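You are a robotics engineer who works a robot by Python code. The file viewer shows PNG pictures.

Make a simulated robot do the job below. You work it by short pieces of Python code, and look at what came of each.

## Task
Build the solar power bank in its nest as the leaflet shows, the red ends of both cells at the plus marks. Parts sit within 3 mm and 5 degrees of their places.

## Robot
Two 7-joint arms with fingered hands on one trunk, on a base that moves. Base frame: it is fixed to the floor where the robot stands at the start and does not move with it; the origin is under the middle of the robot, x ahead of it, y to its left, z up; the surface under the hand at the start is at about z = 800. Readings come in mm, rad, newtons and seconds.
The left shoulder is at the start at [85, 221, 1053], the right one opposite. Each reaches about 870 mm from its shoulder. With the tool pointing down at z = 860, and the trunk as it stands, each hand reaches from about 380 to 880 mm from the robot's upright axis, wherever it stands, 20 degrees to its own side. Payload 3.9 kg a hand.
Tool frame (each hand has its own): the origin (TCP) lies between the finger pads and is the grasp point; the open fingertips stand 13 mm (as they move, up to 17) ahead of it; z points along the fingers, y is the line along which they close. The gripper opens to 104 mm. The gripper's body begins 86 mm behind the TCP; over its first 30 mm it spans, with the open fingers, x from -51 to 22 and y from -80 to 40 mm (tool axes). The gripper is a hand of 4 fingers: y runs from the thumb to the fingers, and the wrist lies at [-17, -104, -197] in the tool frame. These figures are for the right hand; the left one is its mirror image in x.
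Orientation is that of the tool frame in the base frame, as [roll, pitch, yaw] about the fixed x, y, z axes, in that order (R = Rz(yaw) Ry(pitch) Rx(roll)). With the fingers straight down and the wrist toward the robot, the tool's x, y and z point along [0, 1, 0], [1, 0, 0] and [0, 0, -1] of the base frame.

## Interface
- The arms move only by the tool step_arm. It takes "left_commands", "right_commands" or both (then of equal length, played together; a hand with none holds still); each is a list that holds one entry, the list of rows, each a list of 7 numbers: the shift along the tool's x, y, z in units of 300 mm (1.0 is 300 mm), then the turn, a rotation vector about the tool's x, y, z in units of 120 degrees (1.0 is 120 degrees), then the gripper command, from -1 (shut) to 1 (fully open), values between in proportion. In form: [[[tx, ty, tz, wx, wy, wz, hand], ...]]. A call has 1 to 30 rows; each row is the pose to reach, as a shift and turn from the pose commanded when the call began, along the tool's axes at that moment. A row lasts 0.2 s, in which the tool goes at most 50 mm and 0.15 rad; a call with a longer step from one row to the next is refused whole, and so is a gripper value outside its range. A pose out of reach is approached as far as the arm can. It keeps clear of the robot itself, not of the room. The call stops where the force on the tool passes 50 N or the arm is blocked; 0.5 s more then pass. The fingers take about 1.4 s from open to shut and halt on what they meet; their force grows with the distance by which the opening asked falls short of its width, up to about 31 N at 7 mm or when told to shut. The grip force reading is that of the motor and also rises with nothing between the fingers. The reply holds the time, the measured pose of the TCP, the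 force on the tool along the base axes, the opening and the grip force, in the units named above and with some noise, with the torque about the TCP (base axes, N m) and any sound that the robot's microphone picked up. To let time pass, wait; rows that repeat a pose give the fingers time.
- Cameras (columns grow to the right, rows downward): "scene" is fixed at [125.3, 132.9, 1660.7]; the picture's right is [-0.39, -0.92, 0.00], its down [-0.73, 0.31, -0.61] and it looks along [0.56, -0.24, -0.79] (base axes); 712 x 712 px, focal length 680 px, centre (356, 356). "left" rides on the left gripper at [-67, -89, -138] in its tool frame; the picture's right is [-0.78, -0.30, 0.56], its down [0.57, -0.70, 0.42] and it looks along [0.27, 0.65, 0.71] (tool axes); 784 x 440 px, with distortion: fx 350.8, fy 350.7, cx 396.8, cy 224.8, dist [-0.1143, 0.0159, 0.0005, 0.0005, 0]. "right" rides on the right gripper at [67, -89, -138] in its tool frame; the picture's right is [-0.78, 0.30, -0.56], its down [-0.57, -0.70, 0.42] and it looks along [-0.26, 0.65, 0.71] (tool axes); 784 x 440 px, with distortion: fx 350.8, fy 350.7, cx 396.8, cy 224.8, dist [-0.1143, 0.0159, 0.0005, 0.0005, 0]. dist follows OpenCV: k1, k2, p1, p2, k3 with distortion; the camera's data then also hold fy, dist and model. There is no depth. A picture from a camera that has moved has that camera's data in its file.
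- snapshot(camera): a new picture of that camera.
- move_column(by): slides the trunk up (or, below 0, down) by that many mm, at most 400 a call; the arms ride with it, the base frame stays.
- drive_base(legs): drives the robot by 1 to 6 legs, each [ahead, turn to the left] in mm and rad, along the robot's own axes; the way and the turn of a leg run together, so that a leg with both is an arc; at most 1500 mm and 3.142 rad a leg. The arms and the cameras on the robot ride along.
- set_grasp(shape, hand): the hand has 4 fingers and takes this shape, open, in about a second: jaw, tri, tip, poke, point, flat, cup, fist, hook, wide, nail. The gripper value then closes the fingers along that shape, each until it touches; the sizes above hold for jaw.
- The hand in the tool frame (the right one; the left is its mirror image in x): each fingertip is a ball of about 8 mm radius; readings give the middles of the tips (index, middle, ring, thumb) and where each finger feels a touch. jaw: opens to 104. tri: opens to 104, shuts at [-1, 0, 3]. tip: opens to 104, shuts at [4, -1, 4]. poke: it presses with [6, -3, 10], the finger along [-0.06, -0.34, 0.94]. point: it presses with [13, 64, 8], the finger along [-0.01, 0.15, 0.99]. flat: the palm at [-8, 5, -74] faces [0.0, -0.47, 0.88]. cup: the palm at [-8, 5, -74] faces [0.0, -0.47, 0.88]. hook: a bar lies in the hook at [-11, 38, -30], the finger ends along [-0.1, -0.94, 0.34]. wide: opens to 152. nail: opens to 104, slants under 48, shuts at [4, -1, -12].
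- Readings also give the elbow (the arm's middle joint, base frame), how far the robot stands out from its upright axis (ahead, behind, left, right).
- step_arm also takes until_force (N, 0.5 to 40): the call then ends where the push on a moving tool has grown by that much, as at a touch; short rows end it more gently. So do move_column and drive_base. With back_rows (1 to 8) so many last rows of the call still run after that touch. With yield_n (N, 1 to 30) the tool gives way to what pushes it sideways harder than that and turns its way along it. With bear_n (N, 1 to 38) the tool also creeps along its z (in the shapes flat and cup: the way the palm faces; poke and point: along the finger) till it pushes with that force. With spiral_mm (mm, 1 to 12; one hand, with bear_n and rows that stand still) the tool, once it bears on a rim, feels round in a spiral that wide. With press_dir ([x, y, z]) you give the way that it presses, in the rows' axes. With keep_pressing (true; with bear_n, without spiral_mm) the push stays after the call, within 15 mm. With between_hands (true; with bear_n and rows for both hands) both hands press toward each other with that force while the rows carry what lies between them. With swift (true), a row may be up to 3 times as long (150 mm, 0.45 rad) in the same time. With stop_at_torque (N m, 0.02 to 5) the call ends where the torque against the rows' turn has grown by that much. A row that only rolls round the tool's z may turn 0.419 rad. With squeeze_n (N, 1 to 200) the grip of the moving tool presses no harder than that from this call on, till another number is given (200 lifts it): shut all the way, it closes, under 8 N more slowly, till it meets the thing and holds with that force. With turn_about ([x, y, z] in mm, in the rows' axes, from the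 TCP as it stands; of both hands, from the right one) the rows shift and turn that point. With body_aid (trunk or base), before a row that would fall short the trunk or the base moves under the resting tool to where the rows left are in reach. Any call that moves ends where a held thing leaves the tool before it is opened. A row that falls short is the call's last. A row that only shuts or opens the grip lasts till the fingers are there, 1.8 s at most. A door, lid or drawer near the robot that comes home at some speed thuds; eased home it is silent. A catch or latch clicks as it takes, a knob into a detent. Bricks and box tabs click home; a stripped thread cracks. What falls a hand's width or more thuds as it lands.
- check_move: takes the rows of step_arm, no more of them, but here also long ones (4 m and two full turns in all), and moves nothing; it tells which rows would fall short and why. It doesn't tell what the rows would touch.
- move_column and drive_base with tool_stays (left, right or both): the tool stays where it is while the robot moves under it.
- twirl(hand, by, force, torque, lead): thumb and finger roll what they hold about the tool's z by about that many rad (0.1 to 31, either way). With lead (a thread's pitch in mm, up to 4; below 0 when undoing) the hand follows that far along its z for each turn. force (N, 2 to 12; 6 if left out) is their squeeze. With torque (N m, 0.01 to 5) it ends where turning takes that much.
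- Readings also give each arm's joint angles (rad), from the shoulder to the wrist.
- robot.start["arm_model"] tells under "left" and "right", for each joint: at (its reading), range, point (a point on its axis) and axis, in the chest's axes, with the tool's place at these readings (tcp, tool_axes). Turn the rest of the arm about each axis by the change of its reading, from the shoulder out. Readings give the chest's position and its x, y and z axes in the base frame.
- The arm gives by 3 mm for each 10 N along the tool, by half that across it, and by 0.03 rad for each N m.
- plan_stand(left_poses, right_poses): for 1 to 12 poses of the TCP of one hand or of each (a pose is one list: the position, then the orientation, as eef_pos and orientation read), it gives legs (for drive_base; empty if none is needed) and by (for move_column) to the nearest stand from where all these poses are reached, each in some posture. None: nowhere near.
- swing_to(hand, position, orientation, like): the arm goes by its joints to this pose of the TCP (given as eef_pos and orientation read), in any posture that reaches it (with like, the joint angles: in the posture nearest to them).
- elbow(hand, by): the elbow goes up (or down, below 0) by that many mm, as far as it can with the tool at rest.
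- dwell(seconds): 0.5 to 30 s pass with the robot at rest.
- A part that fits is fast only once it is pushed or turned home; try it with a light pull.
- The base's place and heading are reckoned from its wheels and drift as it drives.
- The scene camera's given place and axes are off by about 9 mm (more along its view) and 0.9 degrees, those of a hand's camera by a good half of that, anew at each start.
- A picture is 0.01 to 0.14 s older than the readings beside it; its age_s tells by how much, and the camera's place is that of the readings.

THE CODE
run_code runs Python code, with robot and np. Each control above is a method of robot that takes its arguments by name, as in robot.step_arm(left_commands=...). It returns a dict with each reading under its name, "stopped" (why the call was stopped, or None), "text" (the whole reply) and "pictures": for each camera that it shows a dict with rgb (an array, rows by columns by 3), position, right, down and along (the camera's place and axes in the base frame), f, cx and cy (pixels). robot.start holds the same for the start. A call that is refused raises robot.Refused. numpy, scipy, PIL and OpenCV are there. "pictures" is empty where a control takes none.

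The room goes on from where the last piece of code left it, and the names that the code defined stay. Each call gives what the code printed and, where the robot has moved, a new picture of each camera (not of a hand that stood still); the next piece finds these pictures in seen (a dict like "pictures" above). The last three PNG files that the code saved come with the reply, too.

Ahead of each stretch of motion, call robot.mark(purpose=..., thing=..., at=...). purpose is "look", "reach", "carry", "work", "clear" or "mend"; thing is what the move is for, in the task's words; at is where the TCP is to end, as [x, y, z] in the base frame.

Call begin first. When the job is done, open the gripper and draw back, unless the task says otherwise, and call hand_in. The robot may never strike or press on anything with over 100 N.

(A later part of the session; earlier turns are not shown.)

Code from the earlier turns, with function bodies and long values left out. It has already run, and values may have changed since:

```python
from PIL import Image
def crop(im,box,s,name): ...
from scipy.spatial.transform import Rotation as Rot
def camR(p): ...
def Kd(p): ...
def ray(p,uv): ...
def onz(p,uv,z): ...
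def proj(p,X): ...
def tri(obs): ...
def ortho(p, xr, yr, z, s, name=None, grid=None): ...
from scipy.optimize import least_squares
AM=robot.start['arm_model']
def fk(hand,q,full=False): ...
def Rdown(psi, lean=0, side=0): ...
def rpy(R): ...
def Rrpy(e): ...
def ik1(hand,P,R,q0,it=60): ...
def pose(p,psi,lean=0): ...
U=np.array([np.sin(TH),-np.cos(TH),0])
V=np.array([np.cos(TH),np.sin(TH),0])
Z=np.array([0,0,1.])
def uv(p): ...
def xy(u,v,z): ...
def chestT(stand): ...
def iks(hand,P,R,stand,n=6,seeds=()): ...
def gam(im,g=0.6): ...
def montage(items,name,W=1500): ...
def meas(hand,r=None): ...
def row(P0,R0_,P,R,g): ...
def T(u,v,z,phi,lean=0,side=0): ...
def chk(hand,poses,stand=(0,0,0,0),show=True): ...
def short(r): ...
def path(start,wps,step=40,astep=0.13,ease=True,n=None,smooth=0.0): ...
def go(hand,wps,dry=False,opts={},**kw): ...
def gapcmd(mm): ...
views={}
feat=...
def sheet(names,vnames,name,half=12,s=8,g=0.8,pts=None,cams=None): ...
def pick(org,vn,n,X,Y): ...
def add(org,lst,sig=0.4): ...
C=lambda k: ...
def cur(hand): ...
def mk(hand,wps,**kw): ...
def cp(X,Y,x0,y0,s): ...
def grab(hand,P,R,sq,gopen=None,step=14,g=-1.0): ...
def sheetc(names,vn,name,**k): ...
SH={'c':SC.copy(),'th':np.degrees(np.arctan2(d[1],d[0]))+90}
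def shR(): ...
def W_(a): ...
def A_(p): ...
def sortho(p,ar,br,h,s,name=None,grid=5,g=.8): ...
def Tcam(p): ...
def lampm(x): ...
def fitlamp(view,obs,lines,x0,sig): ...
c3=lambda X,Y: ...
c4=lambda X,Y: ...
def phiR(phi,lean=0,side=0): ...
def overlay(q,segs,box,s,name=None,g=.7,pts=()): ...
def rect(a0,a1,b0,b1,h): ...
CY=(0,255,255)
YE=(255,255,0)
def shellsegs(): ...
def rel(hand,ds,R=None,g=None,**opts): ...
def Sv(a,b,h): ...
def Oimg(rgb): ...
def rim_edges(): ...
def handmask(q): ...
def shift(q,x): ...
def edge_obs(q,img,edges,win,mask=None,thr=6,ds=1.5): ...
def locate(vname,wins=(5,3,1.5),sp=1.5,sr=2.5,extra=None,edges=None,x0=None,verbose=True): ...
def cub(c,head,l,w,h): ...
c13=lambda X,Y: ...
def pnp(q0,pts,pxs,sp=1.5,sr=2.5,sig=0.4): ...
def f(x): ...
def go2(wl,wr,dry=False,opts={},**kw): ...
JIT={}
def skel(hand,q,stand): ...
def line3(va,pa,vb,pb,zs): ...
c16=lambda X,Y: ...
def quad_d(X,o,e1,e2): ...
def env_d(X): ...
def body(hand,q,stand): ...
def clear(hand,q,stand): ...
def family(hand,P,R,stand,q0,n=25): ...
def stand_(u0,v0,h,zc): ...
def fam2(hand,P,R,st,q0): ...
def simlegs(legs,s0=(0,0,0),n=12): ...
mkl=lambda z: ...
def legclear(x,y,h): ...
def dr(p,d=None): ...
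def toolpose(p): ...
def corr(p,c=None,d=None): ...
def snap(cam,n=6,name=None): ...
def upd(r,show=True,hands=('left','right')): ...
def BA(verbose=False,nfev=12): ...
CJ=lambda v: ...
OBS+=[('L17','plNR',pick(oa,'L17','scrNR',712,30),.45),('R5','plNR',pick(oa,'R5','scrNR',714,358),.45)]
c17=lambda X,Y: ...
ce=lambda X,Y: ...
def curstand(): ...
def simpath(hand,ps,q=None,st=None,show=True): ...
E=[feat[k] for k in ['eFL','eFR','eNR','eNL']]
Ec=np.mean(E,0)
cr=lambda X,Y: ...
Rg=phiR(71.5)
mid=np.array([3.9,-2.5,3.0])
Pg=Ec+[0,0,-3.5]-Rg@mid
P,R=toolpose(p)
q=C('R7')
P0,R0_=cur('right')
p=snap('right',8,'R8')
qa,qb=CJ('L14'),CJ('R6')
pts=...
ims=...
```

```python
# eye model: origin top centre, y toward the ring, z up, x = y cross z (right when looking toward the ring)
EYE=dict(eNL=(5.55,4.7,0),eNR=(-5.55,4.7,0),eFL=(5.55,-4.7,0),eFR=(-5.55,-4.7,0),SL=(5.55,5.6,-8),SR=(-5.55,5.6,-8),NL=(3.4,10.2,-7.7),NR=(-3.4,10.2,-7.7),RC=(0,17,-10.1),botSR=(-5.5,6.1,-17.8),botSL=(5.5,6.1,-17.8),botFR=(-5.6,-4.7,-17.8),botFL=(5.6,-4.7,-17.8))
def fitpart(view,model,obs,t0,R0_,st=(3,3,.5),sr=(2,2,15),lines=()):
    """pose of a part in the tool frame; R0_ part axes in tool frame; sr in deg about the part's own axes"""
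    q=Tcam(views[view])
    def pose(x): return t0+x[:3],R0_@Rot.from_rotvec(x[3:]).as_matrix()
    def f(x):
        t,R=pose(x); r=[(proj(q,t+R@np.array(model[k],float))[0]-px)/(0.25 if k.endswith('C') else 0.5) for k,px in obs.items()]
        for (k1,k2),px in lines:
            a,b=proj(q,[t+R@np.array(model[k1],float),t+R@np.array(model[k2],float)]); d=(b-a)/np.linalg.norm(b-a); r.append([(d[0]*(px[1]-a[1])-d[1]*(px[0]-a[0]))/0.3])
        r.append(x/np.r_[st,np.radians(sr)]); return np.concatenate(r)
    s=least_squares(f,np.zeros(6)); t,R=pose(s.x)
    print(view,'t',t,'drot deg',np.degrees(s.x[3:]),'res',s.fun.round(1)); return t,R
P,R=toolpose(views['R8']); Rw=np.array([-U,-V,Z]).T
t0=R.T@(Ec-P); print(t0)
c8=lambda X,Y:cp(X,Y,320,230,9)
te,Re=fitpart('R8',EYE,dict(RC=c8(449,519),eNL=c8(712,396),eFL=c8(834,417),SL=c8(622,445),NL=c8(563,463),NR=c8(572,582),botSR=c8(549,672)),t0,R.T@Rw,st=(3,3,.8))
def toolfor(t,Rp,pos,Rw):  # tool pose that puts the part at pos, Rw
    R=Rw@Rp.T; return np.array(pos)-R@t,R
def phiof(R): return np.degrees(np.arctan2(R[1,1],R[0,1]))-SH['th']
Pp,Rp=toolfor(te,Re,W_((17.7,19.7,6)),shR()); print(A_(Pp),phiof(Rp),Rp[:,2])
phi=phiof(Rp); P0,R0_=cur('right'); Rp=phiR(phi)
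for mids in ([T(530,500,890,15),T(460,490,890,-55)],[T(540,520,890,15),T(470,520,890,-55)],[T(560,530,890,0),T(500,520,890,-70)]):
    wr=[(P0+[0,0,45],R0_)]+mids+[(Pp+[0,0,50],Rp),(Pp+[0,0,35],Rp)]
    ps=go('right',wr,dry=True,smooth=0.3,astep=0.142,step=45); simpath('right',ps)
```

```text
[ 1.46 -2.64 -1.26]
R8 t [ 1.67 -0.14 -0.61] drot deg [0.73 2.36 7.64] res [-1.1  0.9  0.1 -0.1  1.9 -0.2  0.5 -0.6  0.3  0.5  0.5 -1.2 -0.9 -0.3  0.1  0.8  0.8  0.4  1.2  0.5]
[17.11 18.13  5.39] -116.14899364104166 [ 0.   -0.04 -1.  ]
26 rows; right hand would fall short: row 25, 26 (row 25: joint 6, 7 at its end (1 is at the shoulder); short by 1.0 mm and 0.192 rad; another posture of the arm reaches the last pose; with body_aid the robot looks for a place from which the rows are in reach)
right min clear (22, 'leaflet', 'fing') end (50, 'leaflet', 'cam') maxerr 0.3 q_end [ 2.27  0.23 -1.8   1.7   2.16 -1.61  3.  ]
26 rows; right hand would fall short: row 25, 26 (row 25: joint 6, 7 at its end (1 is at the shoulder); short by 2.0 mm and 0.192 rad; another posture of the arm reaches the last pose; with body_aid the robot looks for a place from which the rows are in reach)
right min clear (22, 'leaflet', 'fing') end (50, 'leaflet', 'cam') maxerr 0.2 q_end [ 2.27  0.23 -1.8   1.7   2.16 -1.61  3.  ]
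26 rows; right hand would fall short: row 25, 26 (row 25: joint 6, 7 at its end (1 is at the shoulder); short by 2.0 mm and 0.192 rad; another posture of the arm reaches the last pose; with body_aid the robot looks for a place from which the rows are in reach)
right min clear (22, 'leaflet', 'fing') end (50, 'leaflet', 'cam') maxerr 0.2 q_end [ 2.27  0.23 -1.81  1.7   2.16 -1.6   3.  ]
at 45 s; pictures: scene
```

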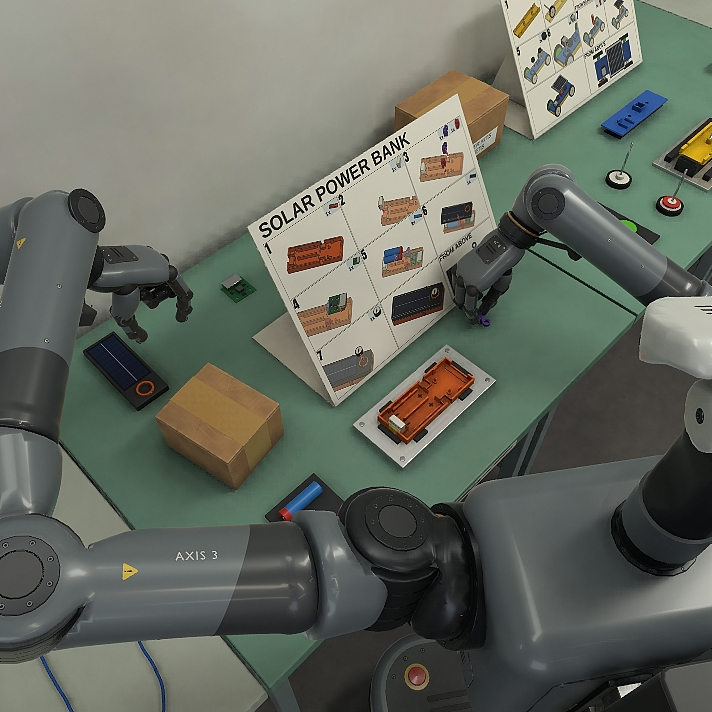

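```python
st=curstand(); print(st,uv((st[0],st[1],0)))
lo_save=[r[:] for r in AM['right']['range']]; AM['right']['range'][6]=[-6,6]
def chestf(p,st): Rc,tc=chestT(st); return Rc.T@(p-tc)
for st_ in (st,(st[0],st[1],st[2],st[3]+100),(st[0],st[1],st[2],st[3]-70),(st[0],st[1],st[2]+15,st[3])):
    print('stand',np.round(st_))
    for q in family('right',Pp+[0,0,10],Rp,st_,[2.0,0.4,-1.6,1.7,2.1,-1.6,3.1])[::2]:
        X,Rr,Nm,pts=body('right',q,st_); print(q,'elbow',chestf(pts[3],st_).round(),uv(pts[3]).round(),clear('right',q,st_))
AM['right']['range']=lo_save
```

```text
(np.float64(192.62593254929382), np.float64(-170.57273474412068), np.float64(-14.263254773973415), np.float64(1046.6)) [229.3  116.71   0.  ]
stand [ 193. -171.  -14. 1047.]
[ 2.73 -0.14 -2.19  1.58  2.76 -1.24  2.62] elbow [194.  -6. 208.] [ 348.  270. 1255.] (37, 'leaflet', 'cam')
[ 2.57  0.   -2.07  1.63  2.52 -1.32  2.79] elbow [238. -42. 213.] [ 403.  285. 1259.] (37, 'leaflet', 'cam')
[ 2.39  0.13 -1.94  1.67  2.29 -1.45  2.93] elbow [284. -81. 199.] [ 461.  300. 1245.] (37, 'leaflet', 'cam')
[ 2.18  0.22 -1.79  1.7   2.08 -1.61  3.05] elbow [ 325. -117.  167.] [ 514.  312. 1213.] (37, 'leaflet', 'cam')
[ 1.96  0.27 -1.62  1.72  1.89 -1.81  3.13] elbow [ 356. -146.  118.] [ 556.  320. 1165.] (37, 'leaflet', 'cam')
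stand [ 193. -171.  -14. 1147.]
[ 2.63 -0.4  -2.29  1.47  2.86 -1.09  2.62] elbow [198.  33. 140.] [ 318.  297. 1286.] (37, 'leaflet', 'cam')
[ 2.48 -0.25 -2.21  1.53  2.58 -1.14  2.79] elbow [239.   4. 151.] [ 366.  313. 1298.] (37, 'leaflet', 'cam')
[ 2.32 -0.11 -2.1   1.58  2.33 -1.24  2.94] elbow [282. -32. 148.] [ 420.  327. 1294.] (37, 'leaflet', 'cam')
[ 2.14  0.01 -1.98  1.61  2.09 -1.39  3.06] elbow [321. -71. 127.] [ 475.  336. 1273.] (37, 'leaflet', 'cam')
[ 1.93  0.11 -1.84  1.64  1.87 -1.57  3.14] elbow [ 353. -109.   88.] [ 524.  339. 1235.] (37, 'leaflet', 'cam')
[ 1.71  0.16 -1.69  1.65  1.66 -1.77  3.18] elbow [ 370. -140.   37.] [ 559.  335. 1183.] (37, 'leaflet', 'cam')
[ 1.49  0.17 -1.53  1.65  1.46 -1.98  3.18] elbow [ 373. -161.  -23.] [ 578.  325. 1124.] (37, 'leaflet', 'cam')
stand [ 193. -171.  -14.  977.]
[ 2.04  0.34 -1.52  1.72  1.98 -1.91  3.09] elbow [ 346. -157.  150.] [ 559.  306. 1126.] (37, 'leaflet', 'cam')
[ 2.26  0.31 -1.71  1.7   2.15 -1.73  2.99] elbow [ 311. -133.  197.] [ 519.  291. 1174.] (37, 'leaflet', 'cam')
[ 2.47  0.23 -1.88  1.67  2.34 -1.57  2.87] elbow [ 268. -101.  230.] [ 467.  275. 1206.] (37, 'leaflet', 'cam')
[ 2.66  0.11 -2.04  1.63  2.56 -1.44  2.72] elbow [221. -63. 244.] [ 410.  259. 1220.] (37, 'leaflet', 'cam')
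[ 2.82 -0.03 -2.18  1.58  2.79 -1.37  2.54] elbow [175. -26. 239.] [ 353.  244. 1216.] (37, 'leaflet', 'cam')
stand [ 193. -171.    1. 1047.]
[ 1.69  0.62 -1.49  1.98  1.82 -1.96  3.35] elbow [ 372. -265.   76.] [ 609.  370. 1123.] (37, 'leaflet', 'cam')
[ 1.93  0.6  -1.7   1.97  1.96 -1.76  3.29] elbow [ 357. -241.  136.] [ 582.  365. 1182.] (37, 'leaflet', 'cam')
[ 2.15  0.53 -1.89  1.96  2.11 -1.57  3.2 ] elbow [ 333. -205.  185.] [ 539.  355. 1232.] (37, 'leaflet', 'cam')
[ 2.35  0.41 -2.06  1.93  2.28 -1.4   3.08] elbow [ 300. -160.  222.] [ 485.  340. 1268.] (37, 'leaflet', 'cam')
[ 2.53  0.26 -2.2   1.89  2.49 -1.26  2.93] elbow [ 262. -110.  240.] [ 425.  322. 1287.] (37, 'leaflet', 'cam')
[ 2.67  0.09 -2.31  1.85  2.72 -1.17  2.75] elbow [223. -62. 241.] [ 366.  303. 1288.] (37, 'leaflet', 'cam')
at 45 s; pictures: none, as the robot has not moved
```

```python
for mids,top in (([T(530,500,890,15),T(460,490,890,-55)],60),([T(520,480,930,15),T(430,470,950,-70)],110),([T(520,500,890,15),T(440,540,890,-60)],60)):
  for ov in (0,-6):
    wr=[(P0+[0,0,45],R0_)]+mids+[(Pp+[0,0,top],phiR(phi+ov)),(Pp+[0,0,35],Rp)]
    try: go('right',wr,dry=True,smooth=0.2,astep=0.145,step=47)
    except Exception as e: print(e)
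robot.mark(purpose='carry',thing='purple eye to the far slot, ring outward',at=[float(x) for x in Pp])
wr=[(P0+xy(0,-3,40),R0_),T(530,505,885,15),T(440,510,885,-75)]
simpath('right',mk('right',wr,smooth=.3)[1])
r=go('right',wr,smooth=0.3,astep=0.14)
print(r['right_elbow'],r['right_torque'])
p=snap('right',8,'R9'); crop(gam(p['rgb'],.7),(320,230,440,350),9,'a.png')
go('right',[(Pp+[0,0,45],Rp),(Pp+[0,0,35],Rp)],dry=True);
```

```text
26 rows; right hand would fall short: row 24, 25, 26 (row 24: joint 6, 7 at its end (1 is at the shoulder); short by 1.0 mm and 0.297 rad; another posture of the arm reaches the last pose; with body_aid the robot looks for a place from which the rows are in reach)
27 rows; right hand would fall short: row 25, 26, 27 (row 25: joint 6, 7 at its end (1 is at the shoulder); short by 2.0 mm and 0.175 rad; another posture of the arm reaches the last pose; with body_aid the robot looks for a place from which the rows are in reach)
27 rows; right hand would fall short: row 24, 25, 26, 27 (row 24: joint 6, 7 at its end (1 is at the shoulder); short by 2.0 mm and 0.349 rad; another posture of the arm reaches the last pose; with body_aid the robot looks for a place from which the rows are in reach)
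28 rows; right hand would fall short: row 25, 26, 27, 28 (row 25: joint 6, 7 at its end (1 is at the shoulder); short by 2.0 mm and 0.262 rad; another posture of the arm reaches the last pose; with body_aid the robot looks for a place from which the rows are in reach)
26 rows; right hand would fall short: row 24, 25, 26 (row 24: joint 6, 7 at its end (1 is at the shoulder); short by 2.0 mm and 0.314 rad; another posture of the arm reaches the last pose; with body_aid the robot looks for a place from which the rows are in reach)
27 rows; right hand would fall short: row 25, 26, 27 (row 25: joint 6, 7 at its end (1 is at the shoulder); short by 2.0 mm and 0.192 rad; another posture of the arm reaches the last pose; with body_aid the robot looks for a place from which the rows are in reach)
right min clear (22, 'leaflet', 'fing') end (100, 'leaflet', 'fing') maxerr 0.3 q_end [ 1.62  0.5  -1.35  2.09  1.27 -2.01  2.53]
t 49.7 stopped: None
right xyz [ 636.3 -226.3  885.1] uvz [443.76 509.09 885.1 ] phi -74.9 zaxis [-0. -0. -1.] F [0.7, 0.3, 1.3] gap 3.4 gf 8.8
  > right_touch: [[7.2, 4.8, 4.5], -, -, [2.6, -6.5, 2.9]]
  > right joints allow a turn about the tool's z of: [0.524, -5.236]
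   cam-derived uvz [441.85 509.48 884.93] shell [44.86 16.5  59.23] phi -74.94 [-0.0015, -0.0002, -1.0] tips [[8.1, 9.1, 5.3], [-11.4, -1.4, -57.1], [-30.4, -4.1, -64.6], [0.0, -11.8, 3.1]] q [1.602, 0.499, -1.347, 2.087, 1.255, -2.014, 2.517]
[502.7, -499.1, 1092.4] [0.03, 0.02, -0.01]
8 rows; every row is in reach
at 50 s; pictures: scene, right, a.png
```

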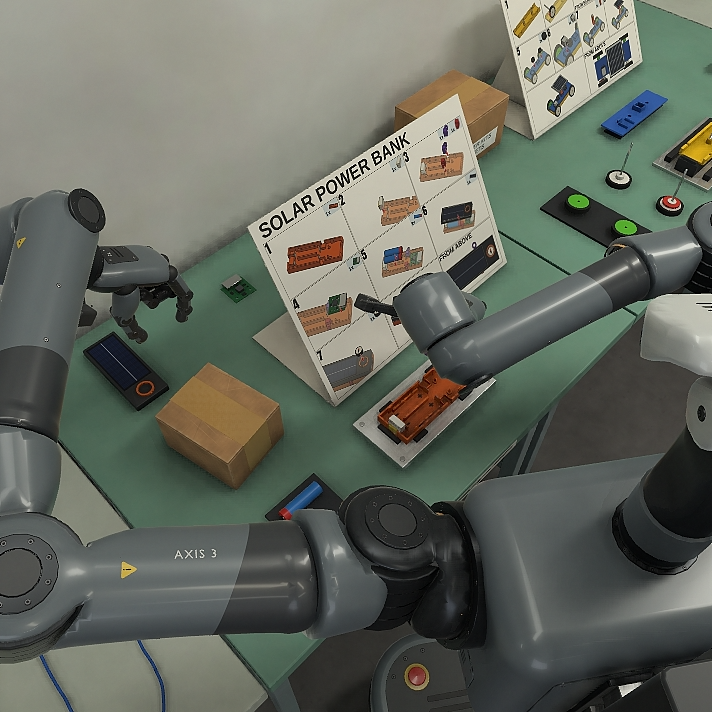

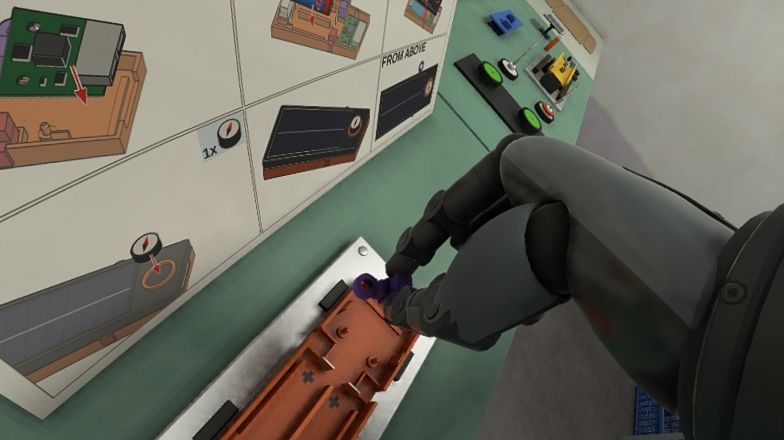

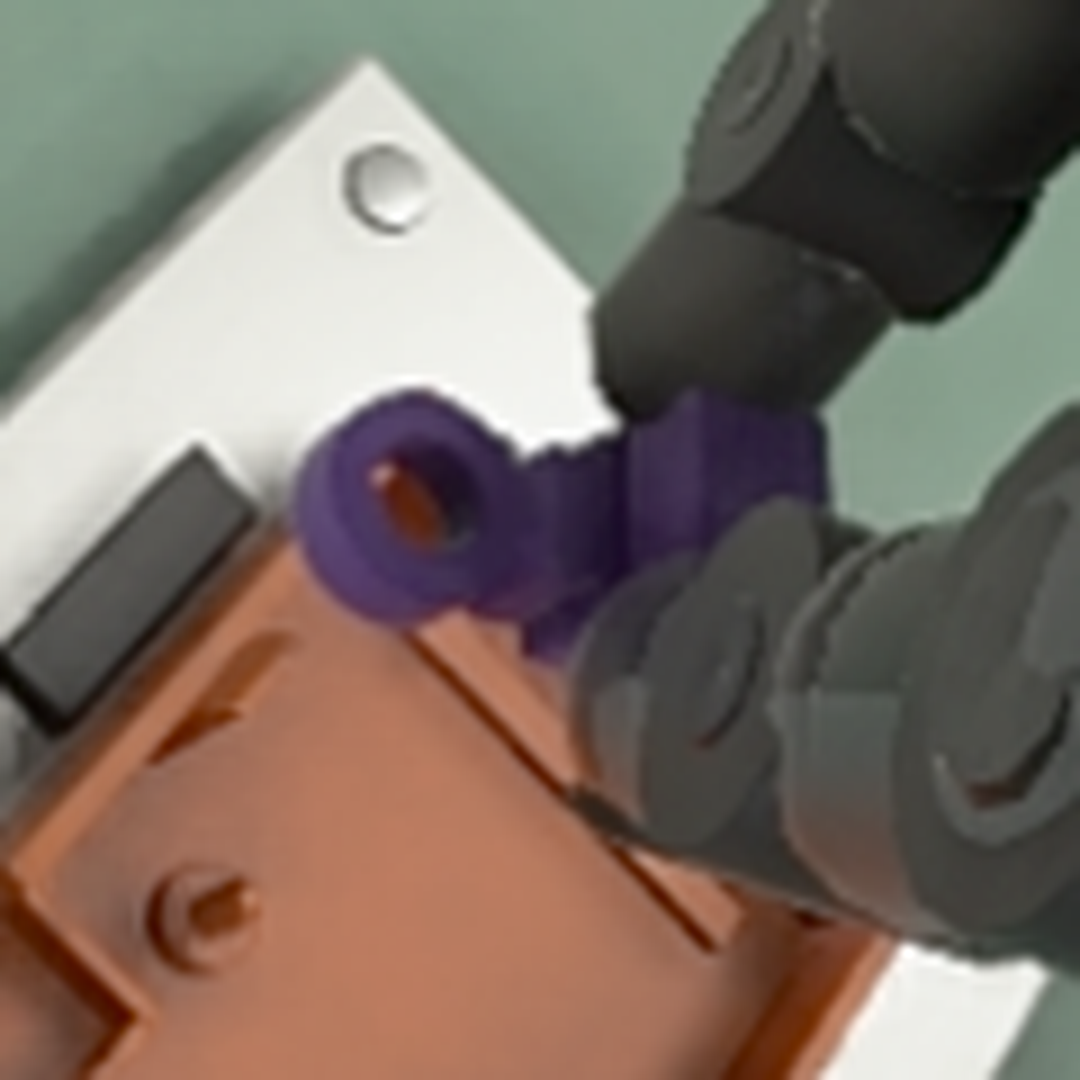

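```python
te,Re=fitpart('R9',EYE,dict(RC=c8(427,494),eNL=c8(699,387),eFL=c8(824,410),NL=c8(540,450),botSR=c8(523,657)),te,Re,st=(3,3,.6),sr=(3,3,10))
Pp,Rp=toolfor(te,Re,W_((17.7,19.7,6)),shR()); print(A_(Pp),phiof(Rp),Rp[:,2])
Rp=phiR(phiof(Rp)); Pp=W_((17.7,19.7,6))-Rp@te
go('right',[(Pp+[0,0,35],Rp),(Pp+[0,0,22],Rp),(Pp+[0,0,-3],Rp)],dry=True,step=10,astep=0.1)
wr=[(Pp+[0,0,34],Rp),(Pp+[0,0,24],Rp)]
simpath('right',mk('right',wr,step=20,astep=0.1)[1])
r=go('right',wr,step=20,astep=0.1)
print(r['right_elbow'],clear('right',r['right_joint angles'],curstand()))
p=snap('right',8,'R10'); locate('R10')
overlay(views['R10']['loc'],shellsegs(),(290,230,450,390),7,'a.png');
```

```text
R9 t [ 2.95 -0.15 -0.37] drot deg [ 0.54  0.48 -3.18] res [-0.5  0.7 -0.4 -1.1  0.7  0.4  1.5 -0.7 -0.7 -0.   0.4 -0.   0.4  0.2  0.2 -0.3]
[16.71 16.92  5.63] -112.95906448651193 [ 0.   -0.05 -1.  ]
12 rows; every row is in reach
right min clear (48, 'leaflet', 'cam') end (48, 'leaflet', 'cam') maxerr 0.3 q_end [ 2.22  0.23 -1.79  1.73  2.09 -1.6   3.  ]
t 52.0 stopped: None
right xyz [ 628.1 -197.2  855.7] uvz [413.68 512.12 855.7 ] phi -113.3 zaxis [ 0.    0.01 -1.  ] F [1.0, 0.4, 0.8] gap 3.4 gf 9.2
  > right_touch: [[5.8, 5.2, 5.7], -, -, [2.1, -7.4, 2.3]]
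  > right joints allow a turn about the tool's z of: [0.0, -4.189]
   cam-derived uvz [411.38 510.21 856.44] shell [14.4  17.28 30.74] phi -113.35 [0.0026, 0.0044, -1.0] tips [[8.1, 9.1, 5.3], [-11.4, -1.4, -57.1], [-30.4, -4.1, -64.6], [0.0, -11.8, 3.1]] q [2.211, 0.243, -1.773, 1.728, 2.079, -1.616, 3.012]
[472.5, -369.2, 1225.9] (49, 'leaflet', 'cam')
R10 n 129 rms px 0.64 dx [ 1.01 -1.17 -0.7   0.13 -0.49  1.2 ] tool in shell [15.99 17.94 29.99] read [14.4  17.28 30.74] eef [16.69 19.19 30.  ]
at 52 s; pictures: scene, right, a.png
```

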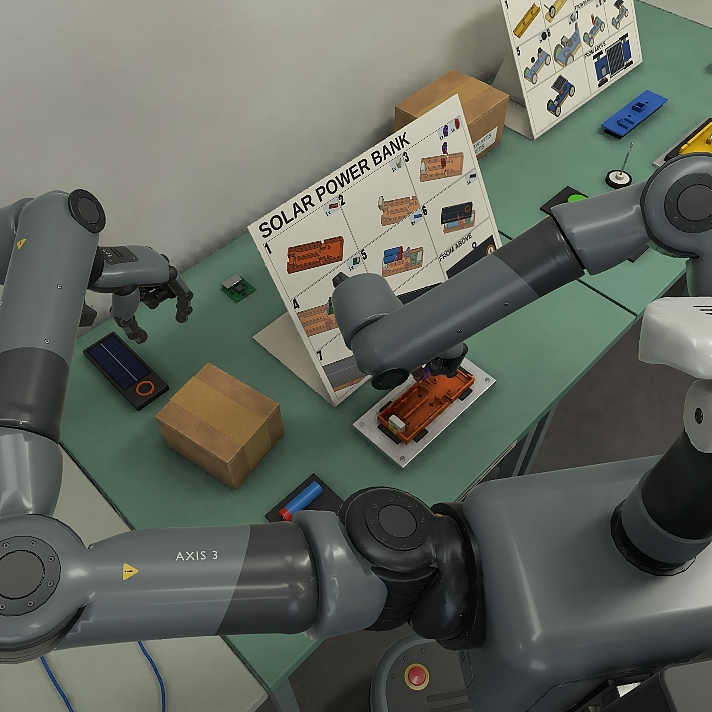

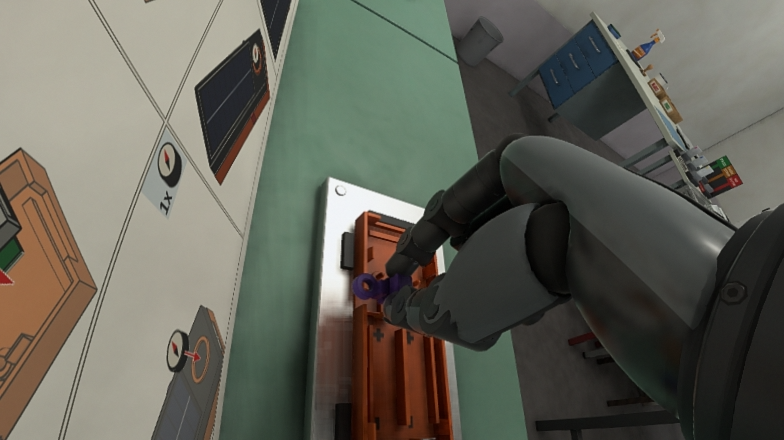

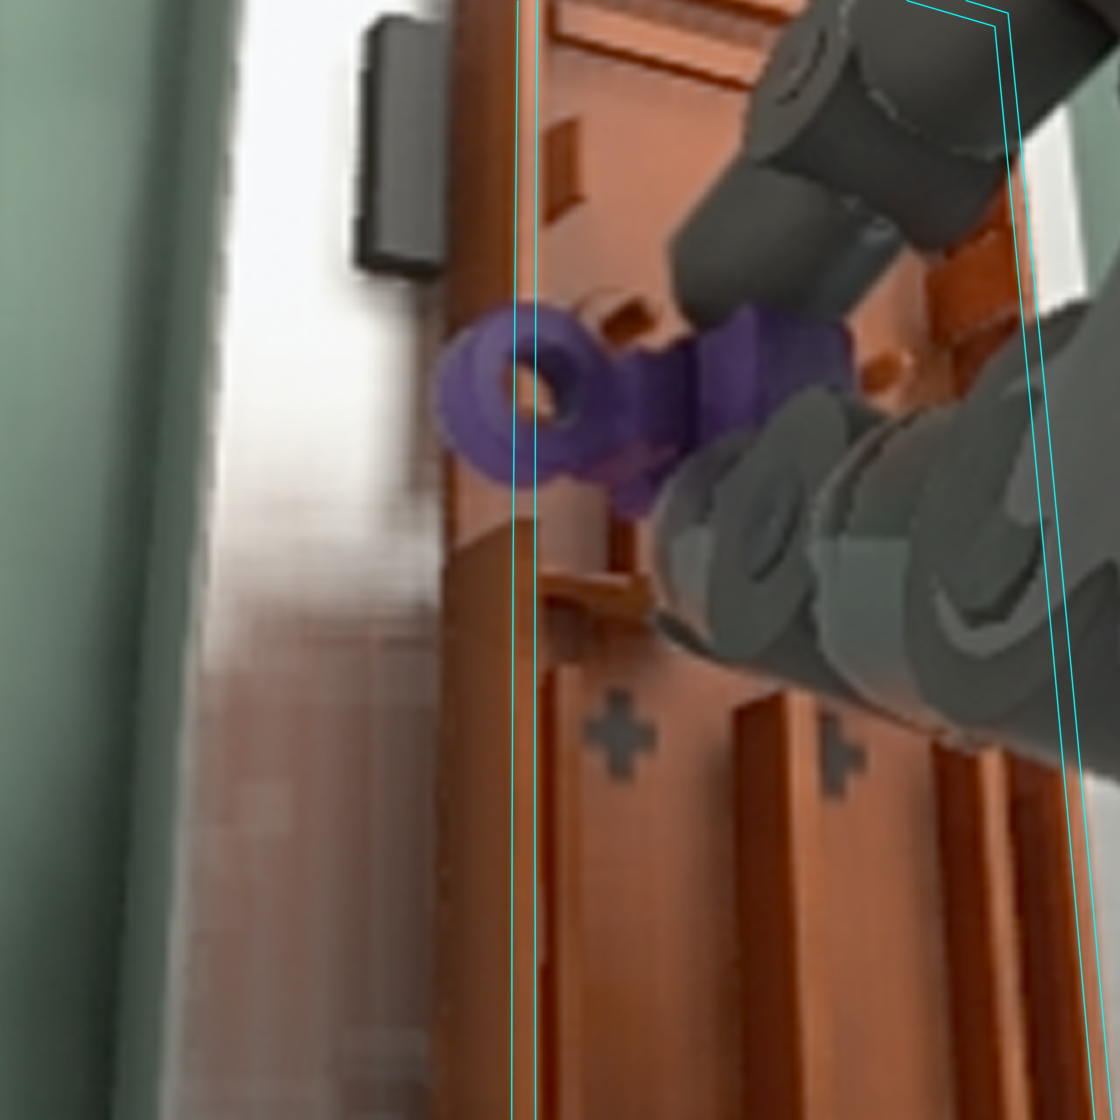

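```python
oa=sheetc(['plusF','plusN','scrFR','plFR','shFR','leafBL','plNR'],['R9','R10'],'a.png',half=11,s=9,g=.7)
ob=sheetc(['scrFR','scrNR','plFR','plNR','shFR','shNR','leafBL'],['R7','R8'],'b.png',half=11,s=9,g=.7)
crop(gam(views['R10']['rgb'],.5),(340,255,430,345),12,'c.png')
```

```text
at 52 s; pictures: a.png, b.png, c.png
```

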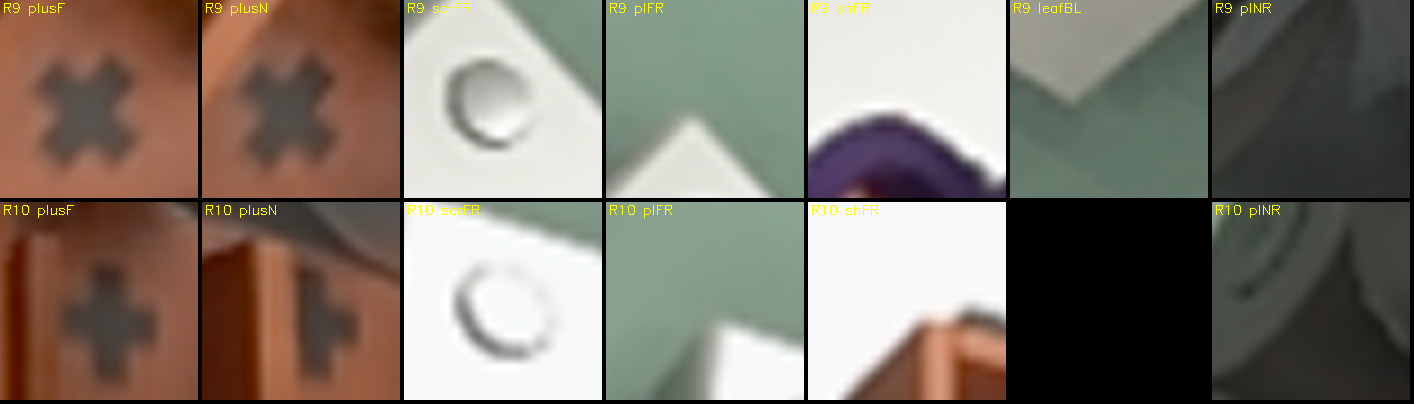

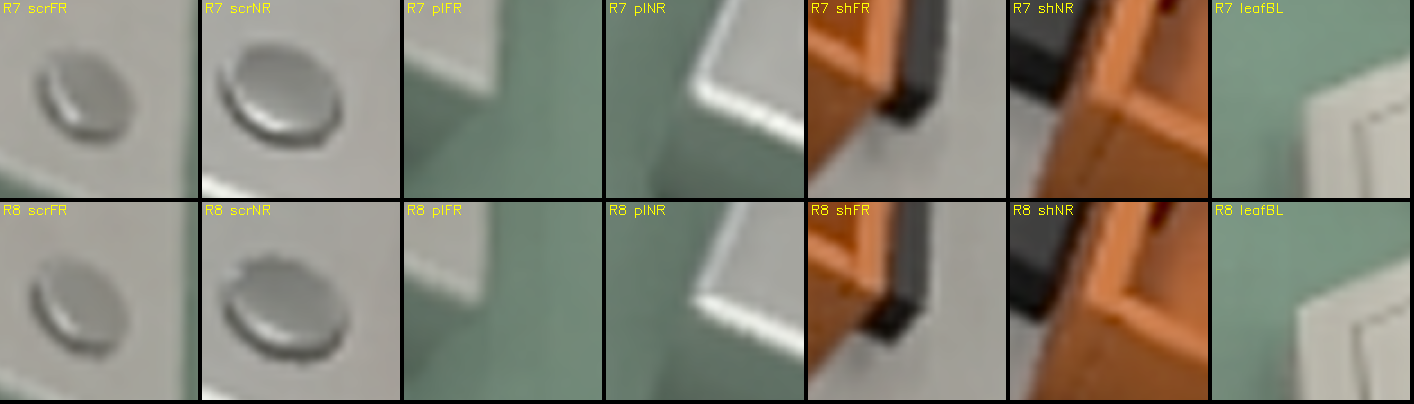

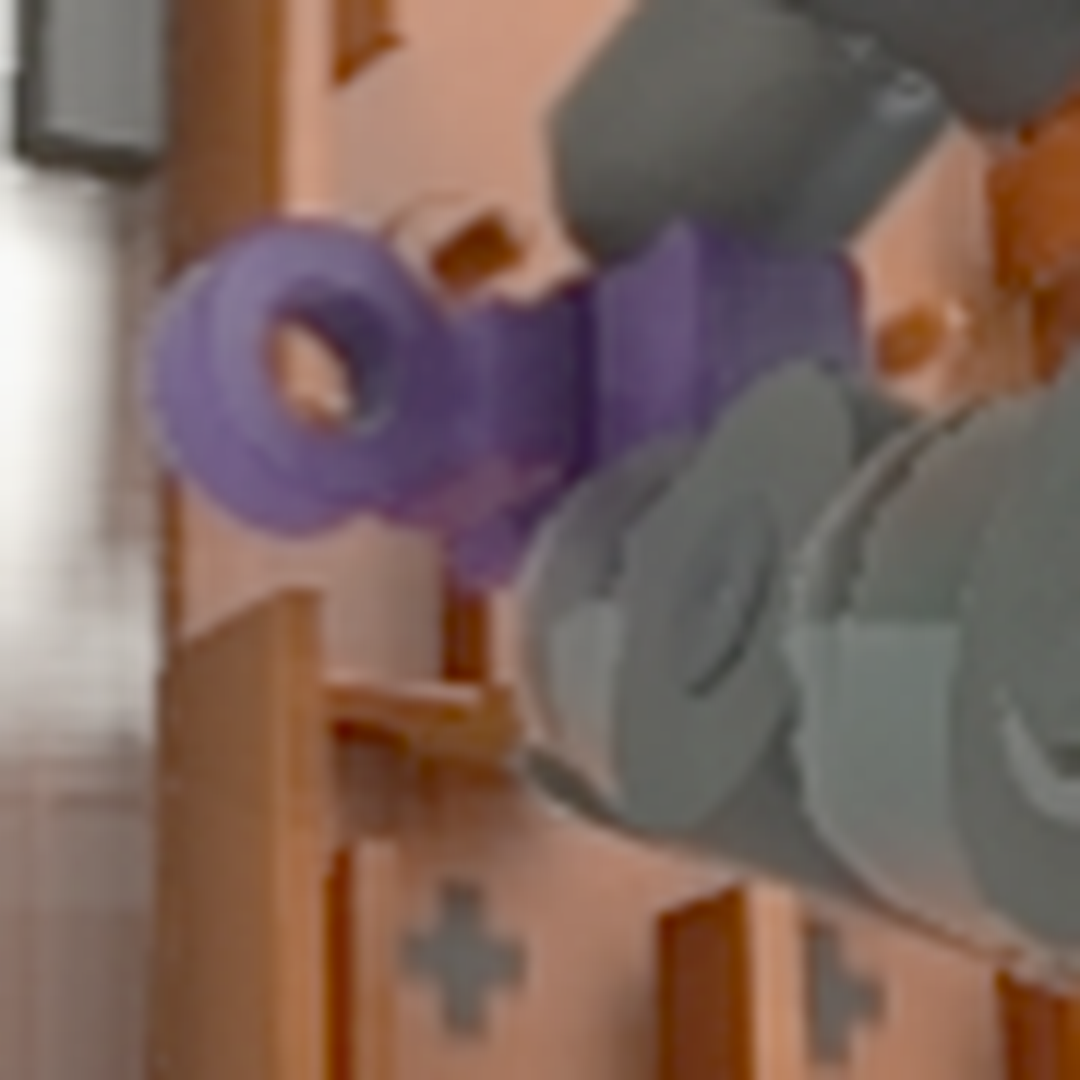

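```python
add(oa,[('R9','scrFR',491,103),('R9','plFR',692,111),('R9','leafBL',1072,107),('R10','scrFR',507,308),('R10','plFR',716,319)],0.5)
add(oa,[('R9','plusF',86,113),('R9','plusN',290,113),('R10','plusF',109,323),('R10','plusN',313,324),('R10','shFR',921,320)],0.8)
add(ob,[('R7','scrFR',87,94),('R7','scrNR',281,91),('R7','plFR',497,98),('R7','plNR',688,92),('R7','leafBL',1303,102),('R8','scrFR',81,304),('R8','scrNR',287,304),('R8','plFR',483,306),('R8','plNR',690,302),('R8','leafBL',1297,308)],0.55)
c7=lambda X,Y:cp(X,Y,320,230,9)
OBS+=[('R7','eNL',c7(524,483),.6),('R7','eFL',c7(656,522),.7),('R7','eNR',c7(512,658),.7)]
BA()
Ec=np.mean([feat[k] for k in ['eFL','eFR','eNR','eNL']],0); print('eye top',uv(Ec))
def locate(vname,wins=(5,3,1.5),sp=1.5,sr=2.5,extra=None,edges=None,x0=None,verbose=True,pts=None):
    q0=C(vname); img=Oimg(q0['rgb']); mask=handmask(q0)
    if extra is not None: mask=mask|extra
    E=[(W_(a),W_(b),shR()@np.array(n,float)) for a,b,n in (edges or rim_edges())]
    x=np.zeros(6) if x0 is None else np.array(x0,float)
    pr=lambda x:x/np.r_[[sp]*3,[sr]*3]
    if pts:
        PX=np.array([W_(a) for a,b in pts]); PP=np.array([b for a,b in pts]); pf=lambda x:((proj(shift(q0,x),PX)-PP)/0.25).ravel()
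        x=least_squares(lambda x:np.r_[pf(x),pr(x)],x).x
    else: pf=lambda x:np.zeros(0)
    for w in wins:
        X,N,D,Wt=edge_obs(shift(q0,x),img,E,w,mask)
        f=lambda x: np.r_[((proj(shift(q0,x),X)-D)*N).sum(1)/1.2,pf(x),pr(x)]
        s=least_squares(f,x,loss='soft_l1',f_scale=1.0); x=s.x
    q=shift(q0,x); views[vname]['loc']=q
    P,R=toolpose(views[vname]); dR=Rot.from_rotvec(x[3:]/1000).as_matrix()
    Pt=q['position']+dR@(P-q0['position']); views[vname]['tooltrue']=(Pt,dR@R)
    if verbose: print(vname,'n',len(X),'rms px %.2f'%(np.sqrt(np.mean(s.fun[:len(X)]**2))*1.2),'ptres',(pf(x)*.25).round(1),'dx',x,'tool in shell',A_(Pt),'read',A_(P))
    return q
WT=2.3
SP={k:A_(feat[k]) for k in ('plusF','plusN','minF','minN')}; print(SP)
cc=lambda X,Y:cp(X,Y,340,255,12)
locate('R10',wins=(2,1.5),pts=[(SP['plusF'],cc(463,958)),(SP['plusN'],cc(822,997)),((75.1,29,0),pick(oa,'R10','shFR',921,320)),((13.1,26.7,0),cc(321,591)),((13.1,29,0),cc(279,588))])
# in-hand pose, depth anchored by the grasp view (eye standing on the table)
P,R=toolpose(views['R8']); Rw=np.array([-U,-V,Z]).T; jz=JIT['R8'][2]
t0=R.T@(Ec-P-[0,0,jz]); print(t0)
te8,Re8=fitpart('R8',EYE,dict(RC=c8(449,519),eNL=c8(712,396),eFL=c8(834,417),SL=c8(622,445),NL=c8(563,463),NR=c8(572,582),botSR=c8(549,672)),t0,R.T@Rw,st=(3,3,.4),sr=(1,1,15))
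te,Re=fitpart('R10',EYE,dict(RC=cc(333,357),eNL=cc(690,214),eFL=cc(862,252),botSR=cc(452,572)),te8,Re8,st=(3,3,.4),sr=(2,2,10))
Pt,Rt=views['R10']['tooltrue']
for k in ('botSR','botSL','botFR','botFL','RC','NL','NR'): print(k,A_(Pt+Rt@(te+Re@np.array(EYE[k]))))
print('top',A_(Pt+Rt@te),'rot',np.degrees(Rot.from_matrix(shR().T@Rt@Re).as_rotvec()))
```

```text
left [ 4.13  0.85  6.02  5.25  2.14 -3.46] +- [0.6  0.57 0.93 1.53 1.41 1.39]
right [-4.68  2.9  -8.14  0.63 -0.71  3.73] +- [0.76 0.72 1.   1.65 1.74 1.53]
scene [ 2.92 -7.98  9.77 -7.12  4.96  8.14] +- [3.08 4.51 1.74 4.53 2.97 2.29]
drift 1 [-1.35  1.34  2.66] [0.64 0.65 1.48]
rms 0.45125680124852385 tips [ 1.37 -0.87 -0.59  0.19 -0.54 -0.38 -0.17  0.24 -1.4   2.81  0.31 -0.58] maxjit (np.float64(0.8), 'R10')
shell {'c': array([ 604.19, -188.69,  825.73]), 'th': np.float64(21.611893102422187)}
eye top [583.53 543.24 818.01]
{'plusF': array([ -0.49,  12.56, -10.57]), 'plusN': array([ -0.53,  -9.43, -10.63]), 'minF': array([-48.56,  14.14, -10.64]), 'minN': array([-48.47,  -7.86, -10.59])}
R10 n 129 rms px 0.46 ptres [ 0.3 -0.2  0.5 -0.3  0.  -0.4  0.   0.6 -0.   0.3] dx [ 0.9   0.28 -0.31 -2.19 -0.39  1.31] tool in shell [15.27 18.53 30.58] read [14.75 17.57 30.71]
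[ 1.72 -2.34 -0.65]
R8 t [ 1.48  0.33 -0.47] drot deg [0.27 1.14 7.93] res [-1.4  1.   0.2  0.2  2.2 -0.1  0.7 -0.8  0.3  0.4  0.3 -1.  -0.8 -0.9 -0.1  0.9  0.4  0.3  1.1  0.5]
R10 t [ 2.63  0.33 -0.32] drot deg [ 1.41  0.54 -3.46] res [-0.8  0.3  0.8 -0.5  0.9 -0.1  0.1 -0.1  0.4 -0.   0.4  0.7  0.3 -0.3]
botSR [10.63 27.45 13.45]
botSL [21.62 27.39 13.13]
botFR [10.46 16.65 13.15]
botFL [21.66 16.6  12.82]
RC [16.41 38.1  21.29]
NL [19.84 31.21 23.4 ]
NR [13.04 31.25 23.6 ]
top [16.61 20.82 30.9 ] rot [ 1.63  1.68 -0.32]
at 52 s; pictures: none, as the robot has not moved
```

```python
r=rel('right',[Sv(0.7,-0.7,-3),Sv(1.4,-1.4,-8),Sv(1.4,-1.4,-11)])
p=snap('right',8,'R11')
q=C('R11'); print(proj(q,[W_(SP['plusF']),W_((75.1,29,0)),W_((13.1,29,0))]))
montage([(gam(p['rgb'],.5),(340,255,430,345),12),(gam(p['rgb'],.7),(340,190,375,225),12)],'a.png',W=1520)
```

```text
t 52.9 stopped: None
right xyz [ 628.4 -198.7  845.3] uvz [415.18 511.85 845.3 ] phi -113.3 zaxis [ 0.  0. -1.] F [-0.5, 0.2, 0.7] gap 3.4 gf 8.9
  > right_touch: [[5.9, 4.7, 4.5], -, -, [2.2, -7.0, 2.5]]
  > right joints allow a turn about the tool's z of: [0.0, -4.712]
   cam-derived uvz [413.74 511.56 845.33] shell [16.78 18.53 19.61] phi -113.29 [0.0015, 0.0053, -1.0] tips [[8.1, 9.1, 5.3], [-11.4, -1.4, -57.1], [-30.4, -4.1, -64.6], [0.0, -11.8, 3.1]] q [2.211, 0.227, -1.799, 1.728, 2.077, -1.585, 3.012]
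[[388.28 332.95]
 [372.17 204.54]
 [372.43 301.16]]
at 53 s; pictures: scene, right, a.png
```

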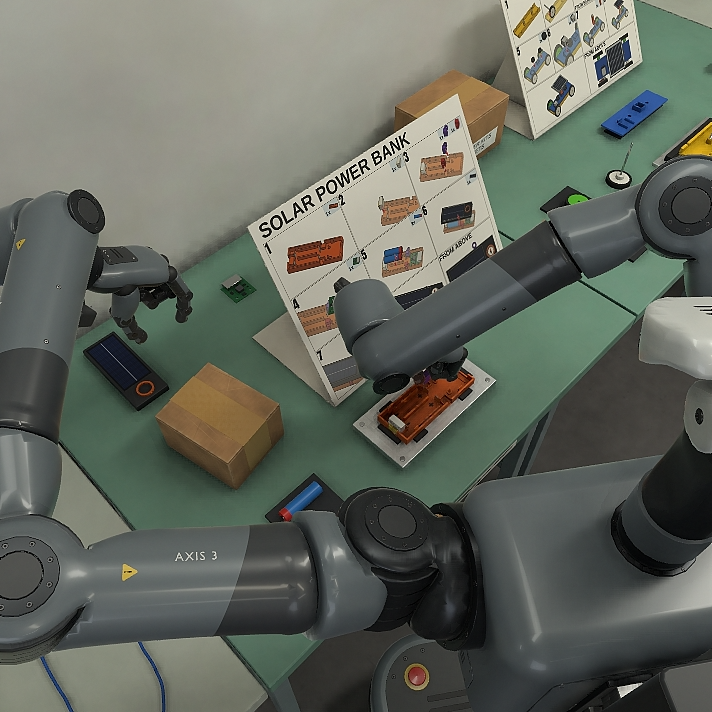

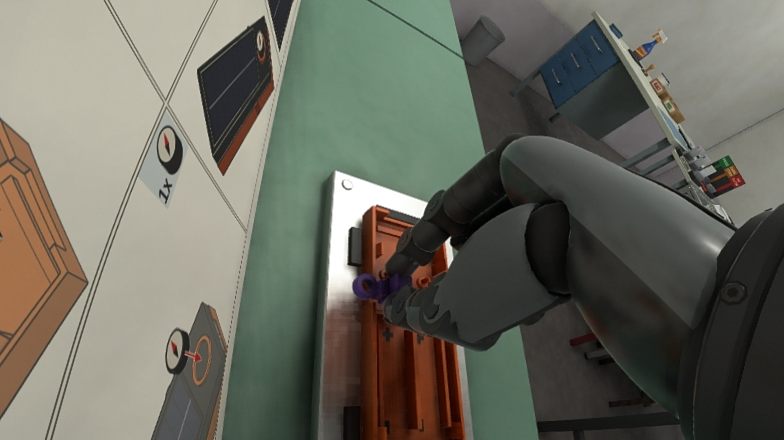

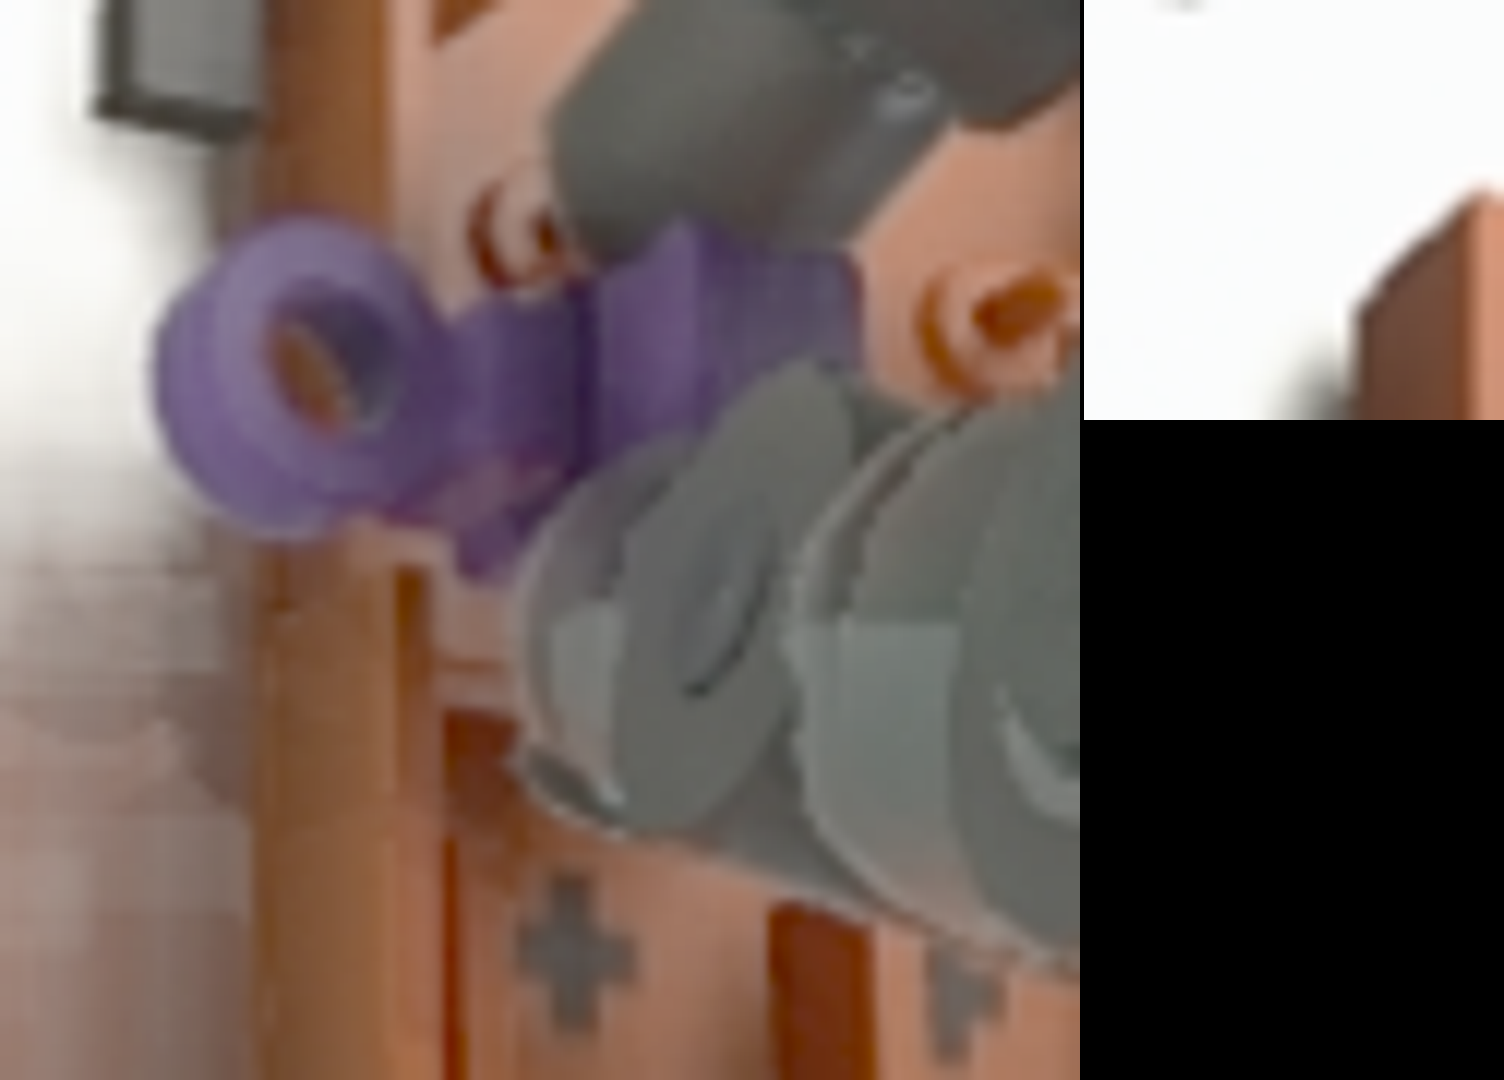

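```python
locate('R11',wins=(2,1.5),pts=[(SP['plusF'],cc(574,955)),((75.1,29,0),cp(1478-1084,186,340,190,12)),((13.1,26.7,0),cc(432,570)),((13.1,29,0),cc(390,567))])
Pt,Rt=views['R11']['tooltrue']
for k in ('botSR','botSL','botFR','botFL','RC','NL','NR'): print(k,A_(Pt+Rt@(te+Re@np.array(EYE[k]))))
print('top',A_(Pt+Rt@te),'rot',np.degrees(Rot.from_matrix(shR().T@Rt@Re).as_rotvec()))
```

```text
R11 n 80 rms px 0.35 ptres [ 0.5 -0.4 -0.5 -0.1  0.1  0.4 -0.1  0.1] dx [-0.35 -0.37 -0.21 -0.48  0.14  2.15] tool in shell [17.28 18.15 19.45] read [16.78 18.53 19.61]
botSR [12.57 27.06  2.34]
botSL [23.57 27.02  1.98]
botFR [12.43 16.26  2.04]
botFL [23.62 16.22  1.68]
RC [18.36 37.72 10.15]
NL [21.81 30.84 12.25]
NR [15.01 30.87 12.47]
top [18.62 20.44 19.77] rot [ 1.59  1.85 -0.22]
at 53 s; pictures: none, as the robot has not moved
```

```python
r=rel('right',[Sv(-0.3,-1.1,-z) for z in (0.5,3,6,9,11.5,13.5,15)],until_force=2.5)
p=snap('right',8,'R12')
q=C('R12'); print(proj(q,[W_(SP['plusF']),W_((75.1,29,0)),W_((13.1,29,0))]))
locate('R12',wins=(2.5,1.5))
montage([(gam(p['rgb'],.5),(340,255,430,345),12),(gam(p['rgb'],.7),(360,180,395,215),12)],'a.png',W=1520)
Pt,Rt=views['R12']['tooltrue']
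for k in ('botSR','botSL','botFR','botFL'): print(k,A_(Pt+Rt@(te+Re@np.array(EYE[k]))))
```

```text
t 55.0 stopped: stopped in row 7 (right hand): the force on the tool changed by as much as was asked; the commanded pose now lies on the row's line, as far along as the tool got
right xyz [ 627.  -199.5  832.2] uvz [415.41 510.25 832.2 ] phi -113.3 zaxis [ 0.01  0.   -1.  ] F [0.5, -0.2, 0.3] gap 3.6 gf 9.2
  > right_touch: [[5.6, 5.8, 4.9], -, -, [1.6, -6.9, 4.2]]
  > right joints allow a turn about the tool's z of: [0.0, -5.061]
  > stopped in row 7 (right hand): the force on the tool changed by as much as was asked; the commanded pose now lies on the row's line, as far along as the tool got
   cam-derived uvz [414.87 510.18 833.46] shell [17.91 17.15  7.73] phi -113.23 [0.0019, 0.0047, -1.0] tips [[8.1, 9.1, 5.3], [-11.4, -1.4, -57.1], [-30.4, -4.1, -64.6], [-0.3, -11.8, 2.5]] q [2.224, 0.202, -1.831, 1.731, 2.089, -1.543, 3.014]
[[397.88 330.55]
 [380.19 196.3 ]
 [381.7  296.82]]
R12 n 69 rms px 0.45 ptres [] dx [-1.15 -0.12 -0.39  0.16  0.1  -0.12] tool in shell [17.56 16.03  7.33] read [17.91 17.15  7.73]
botSR [12.87 24.94 -9.78]
botSL [ 23.86  24.89 -10.13]
botFR [ 12.71  14.15 -10.08]
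botFL [ 23.9   14.1  -10.44]
at 55 s; pictures: scene, right, a.png
```

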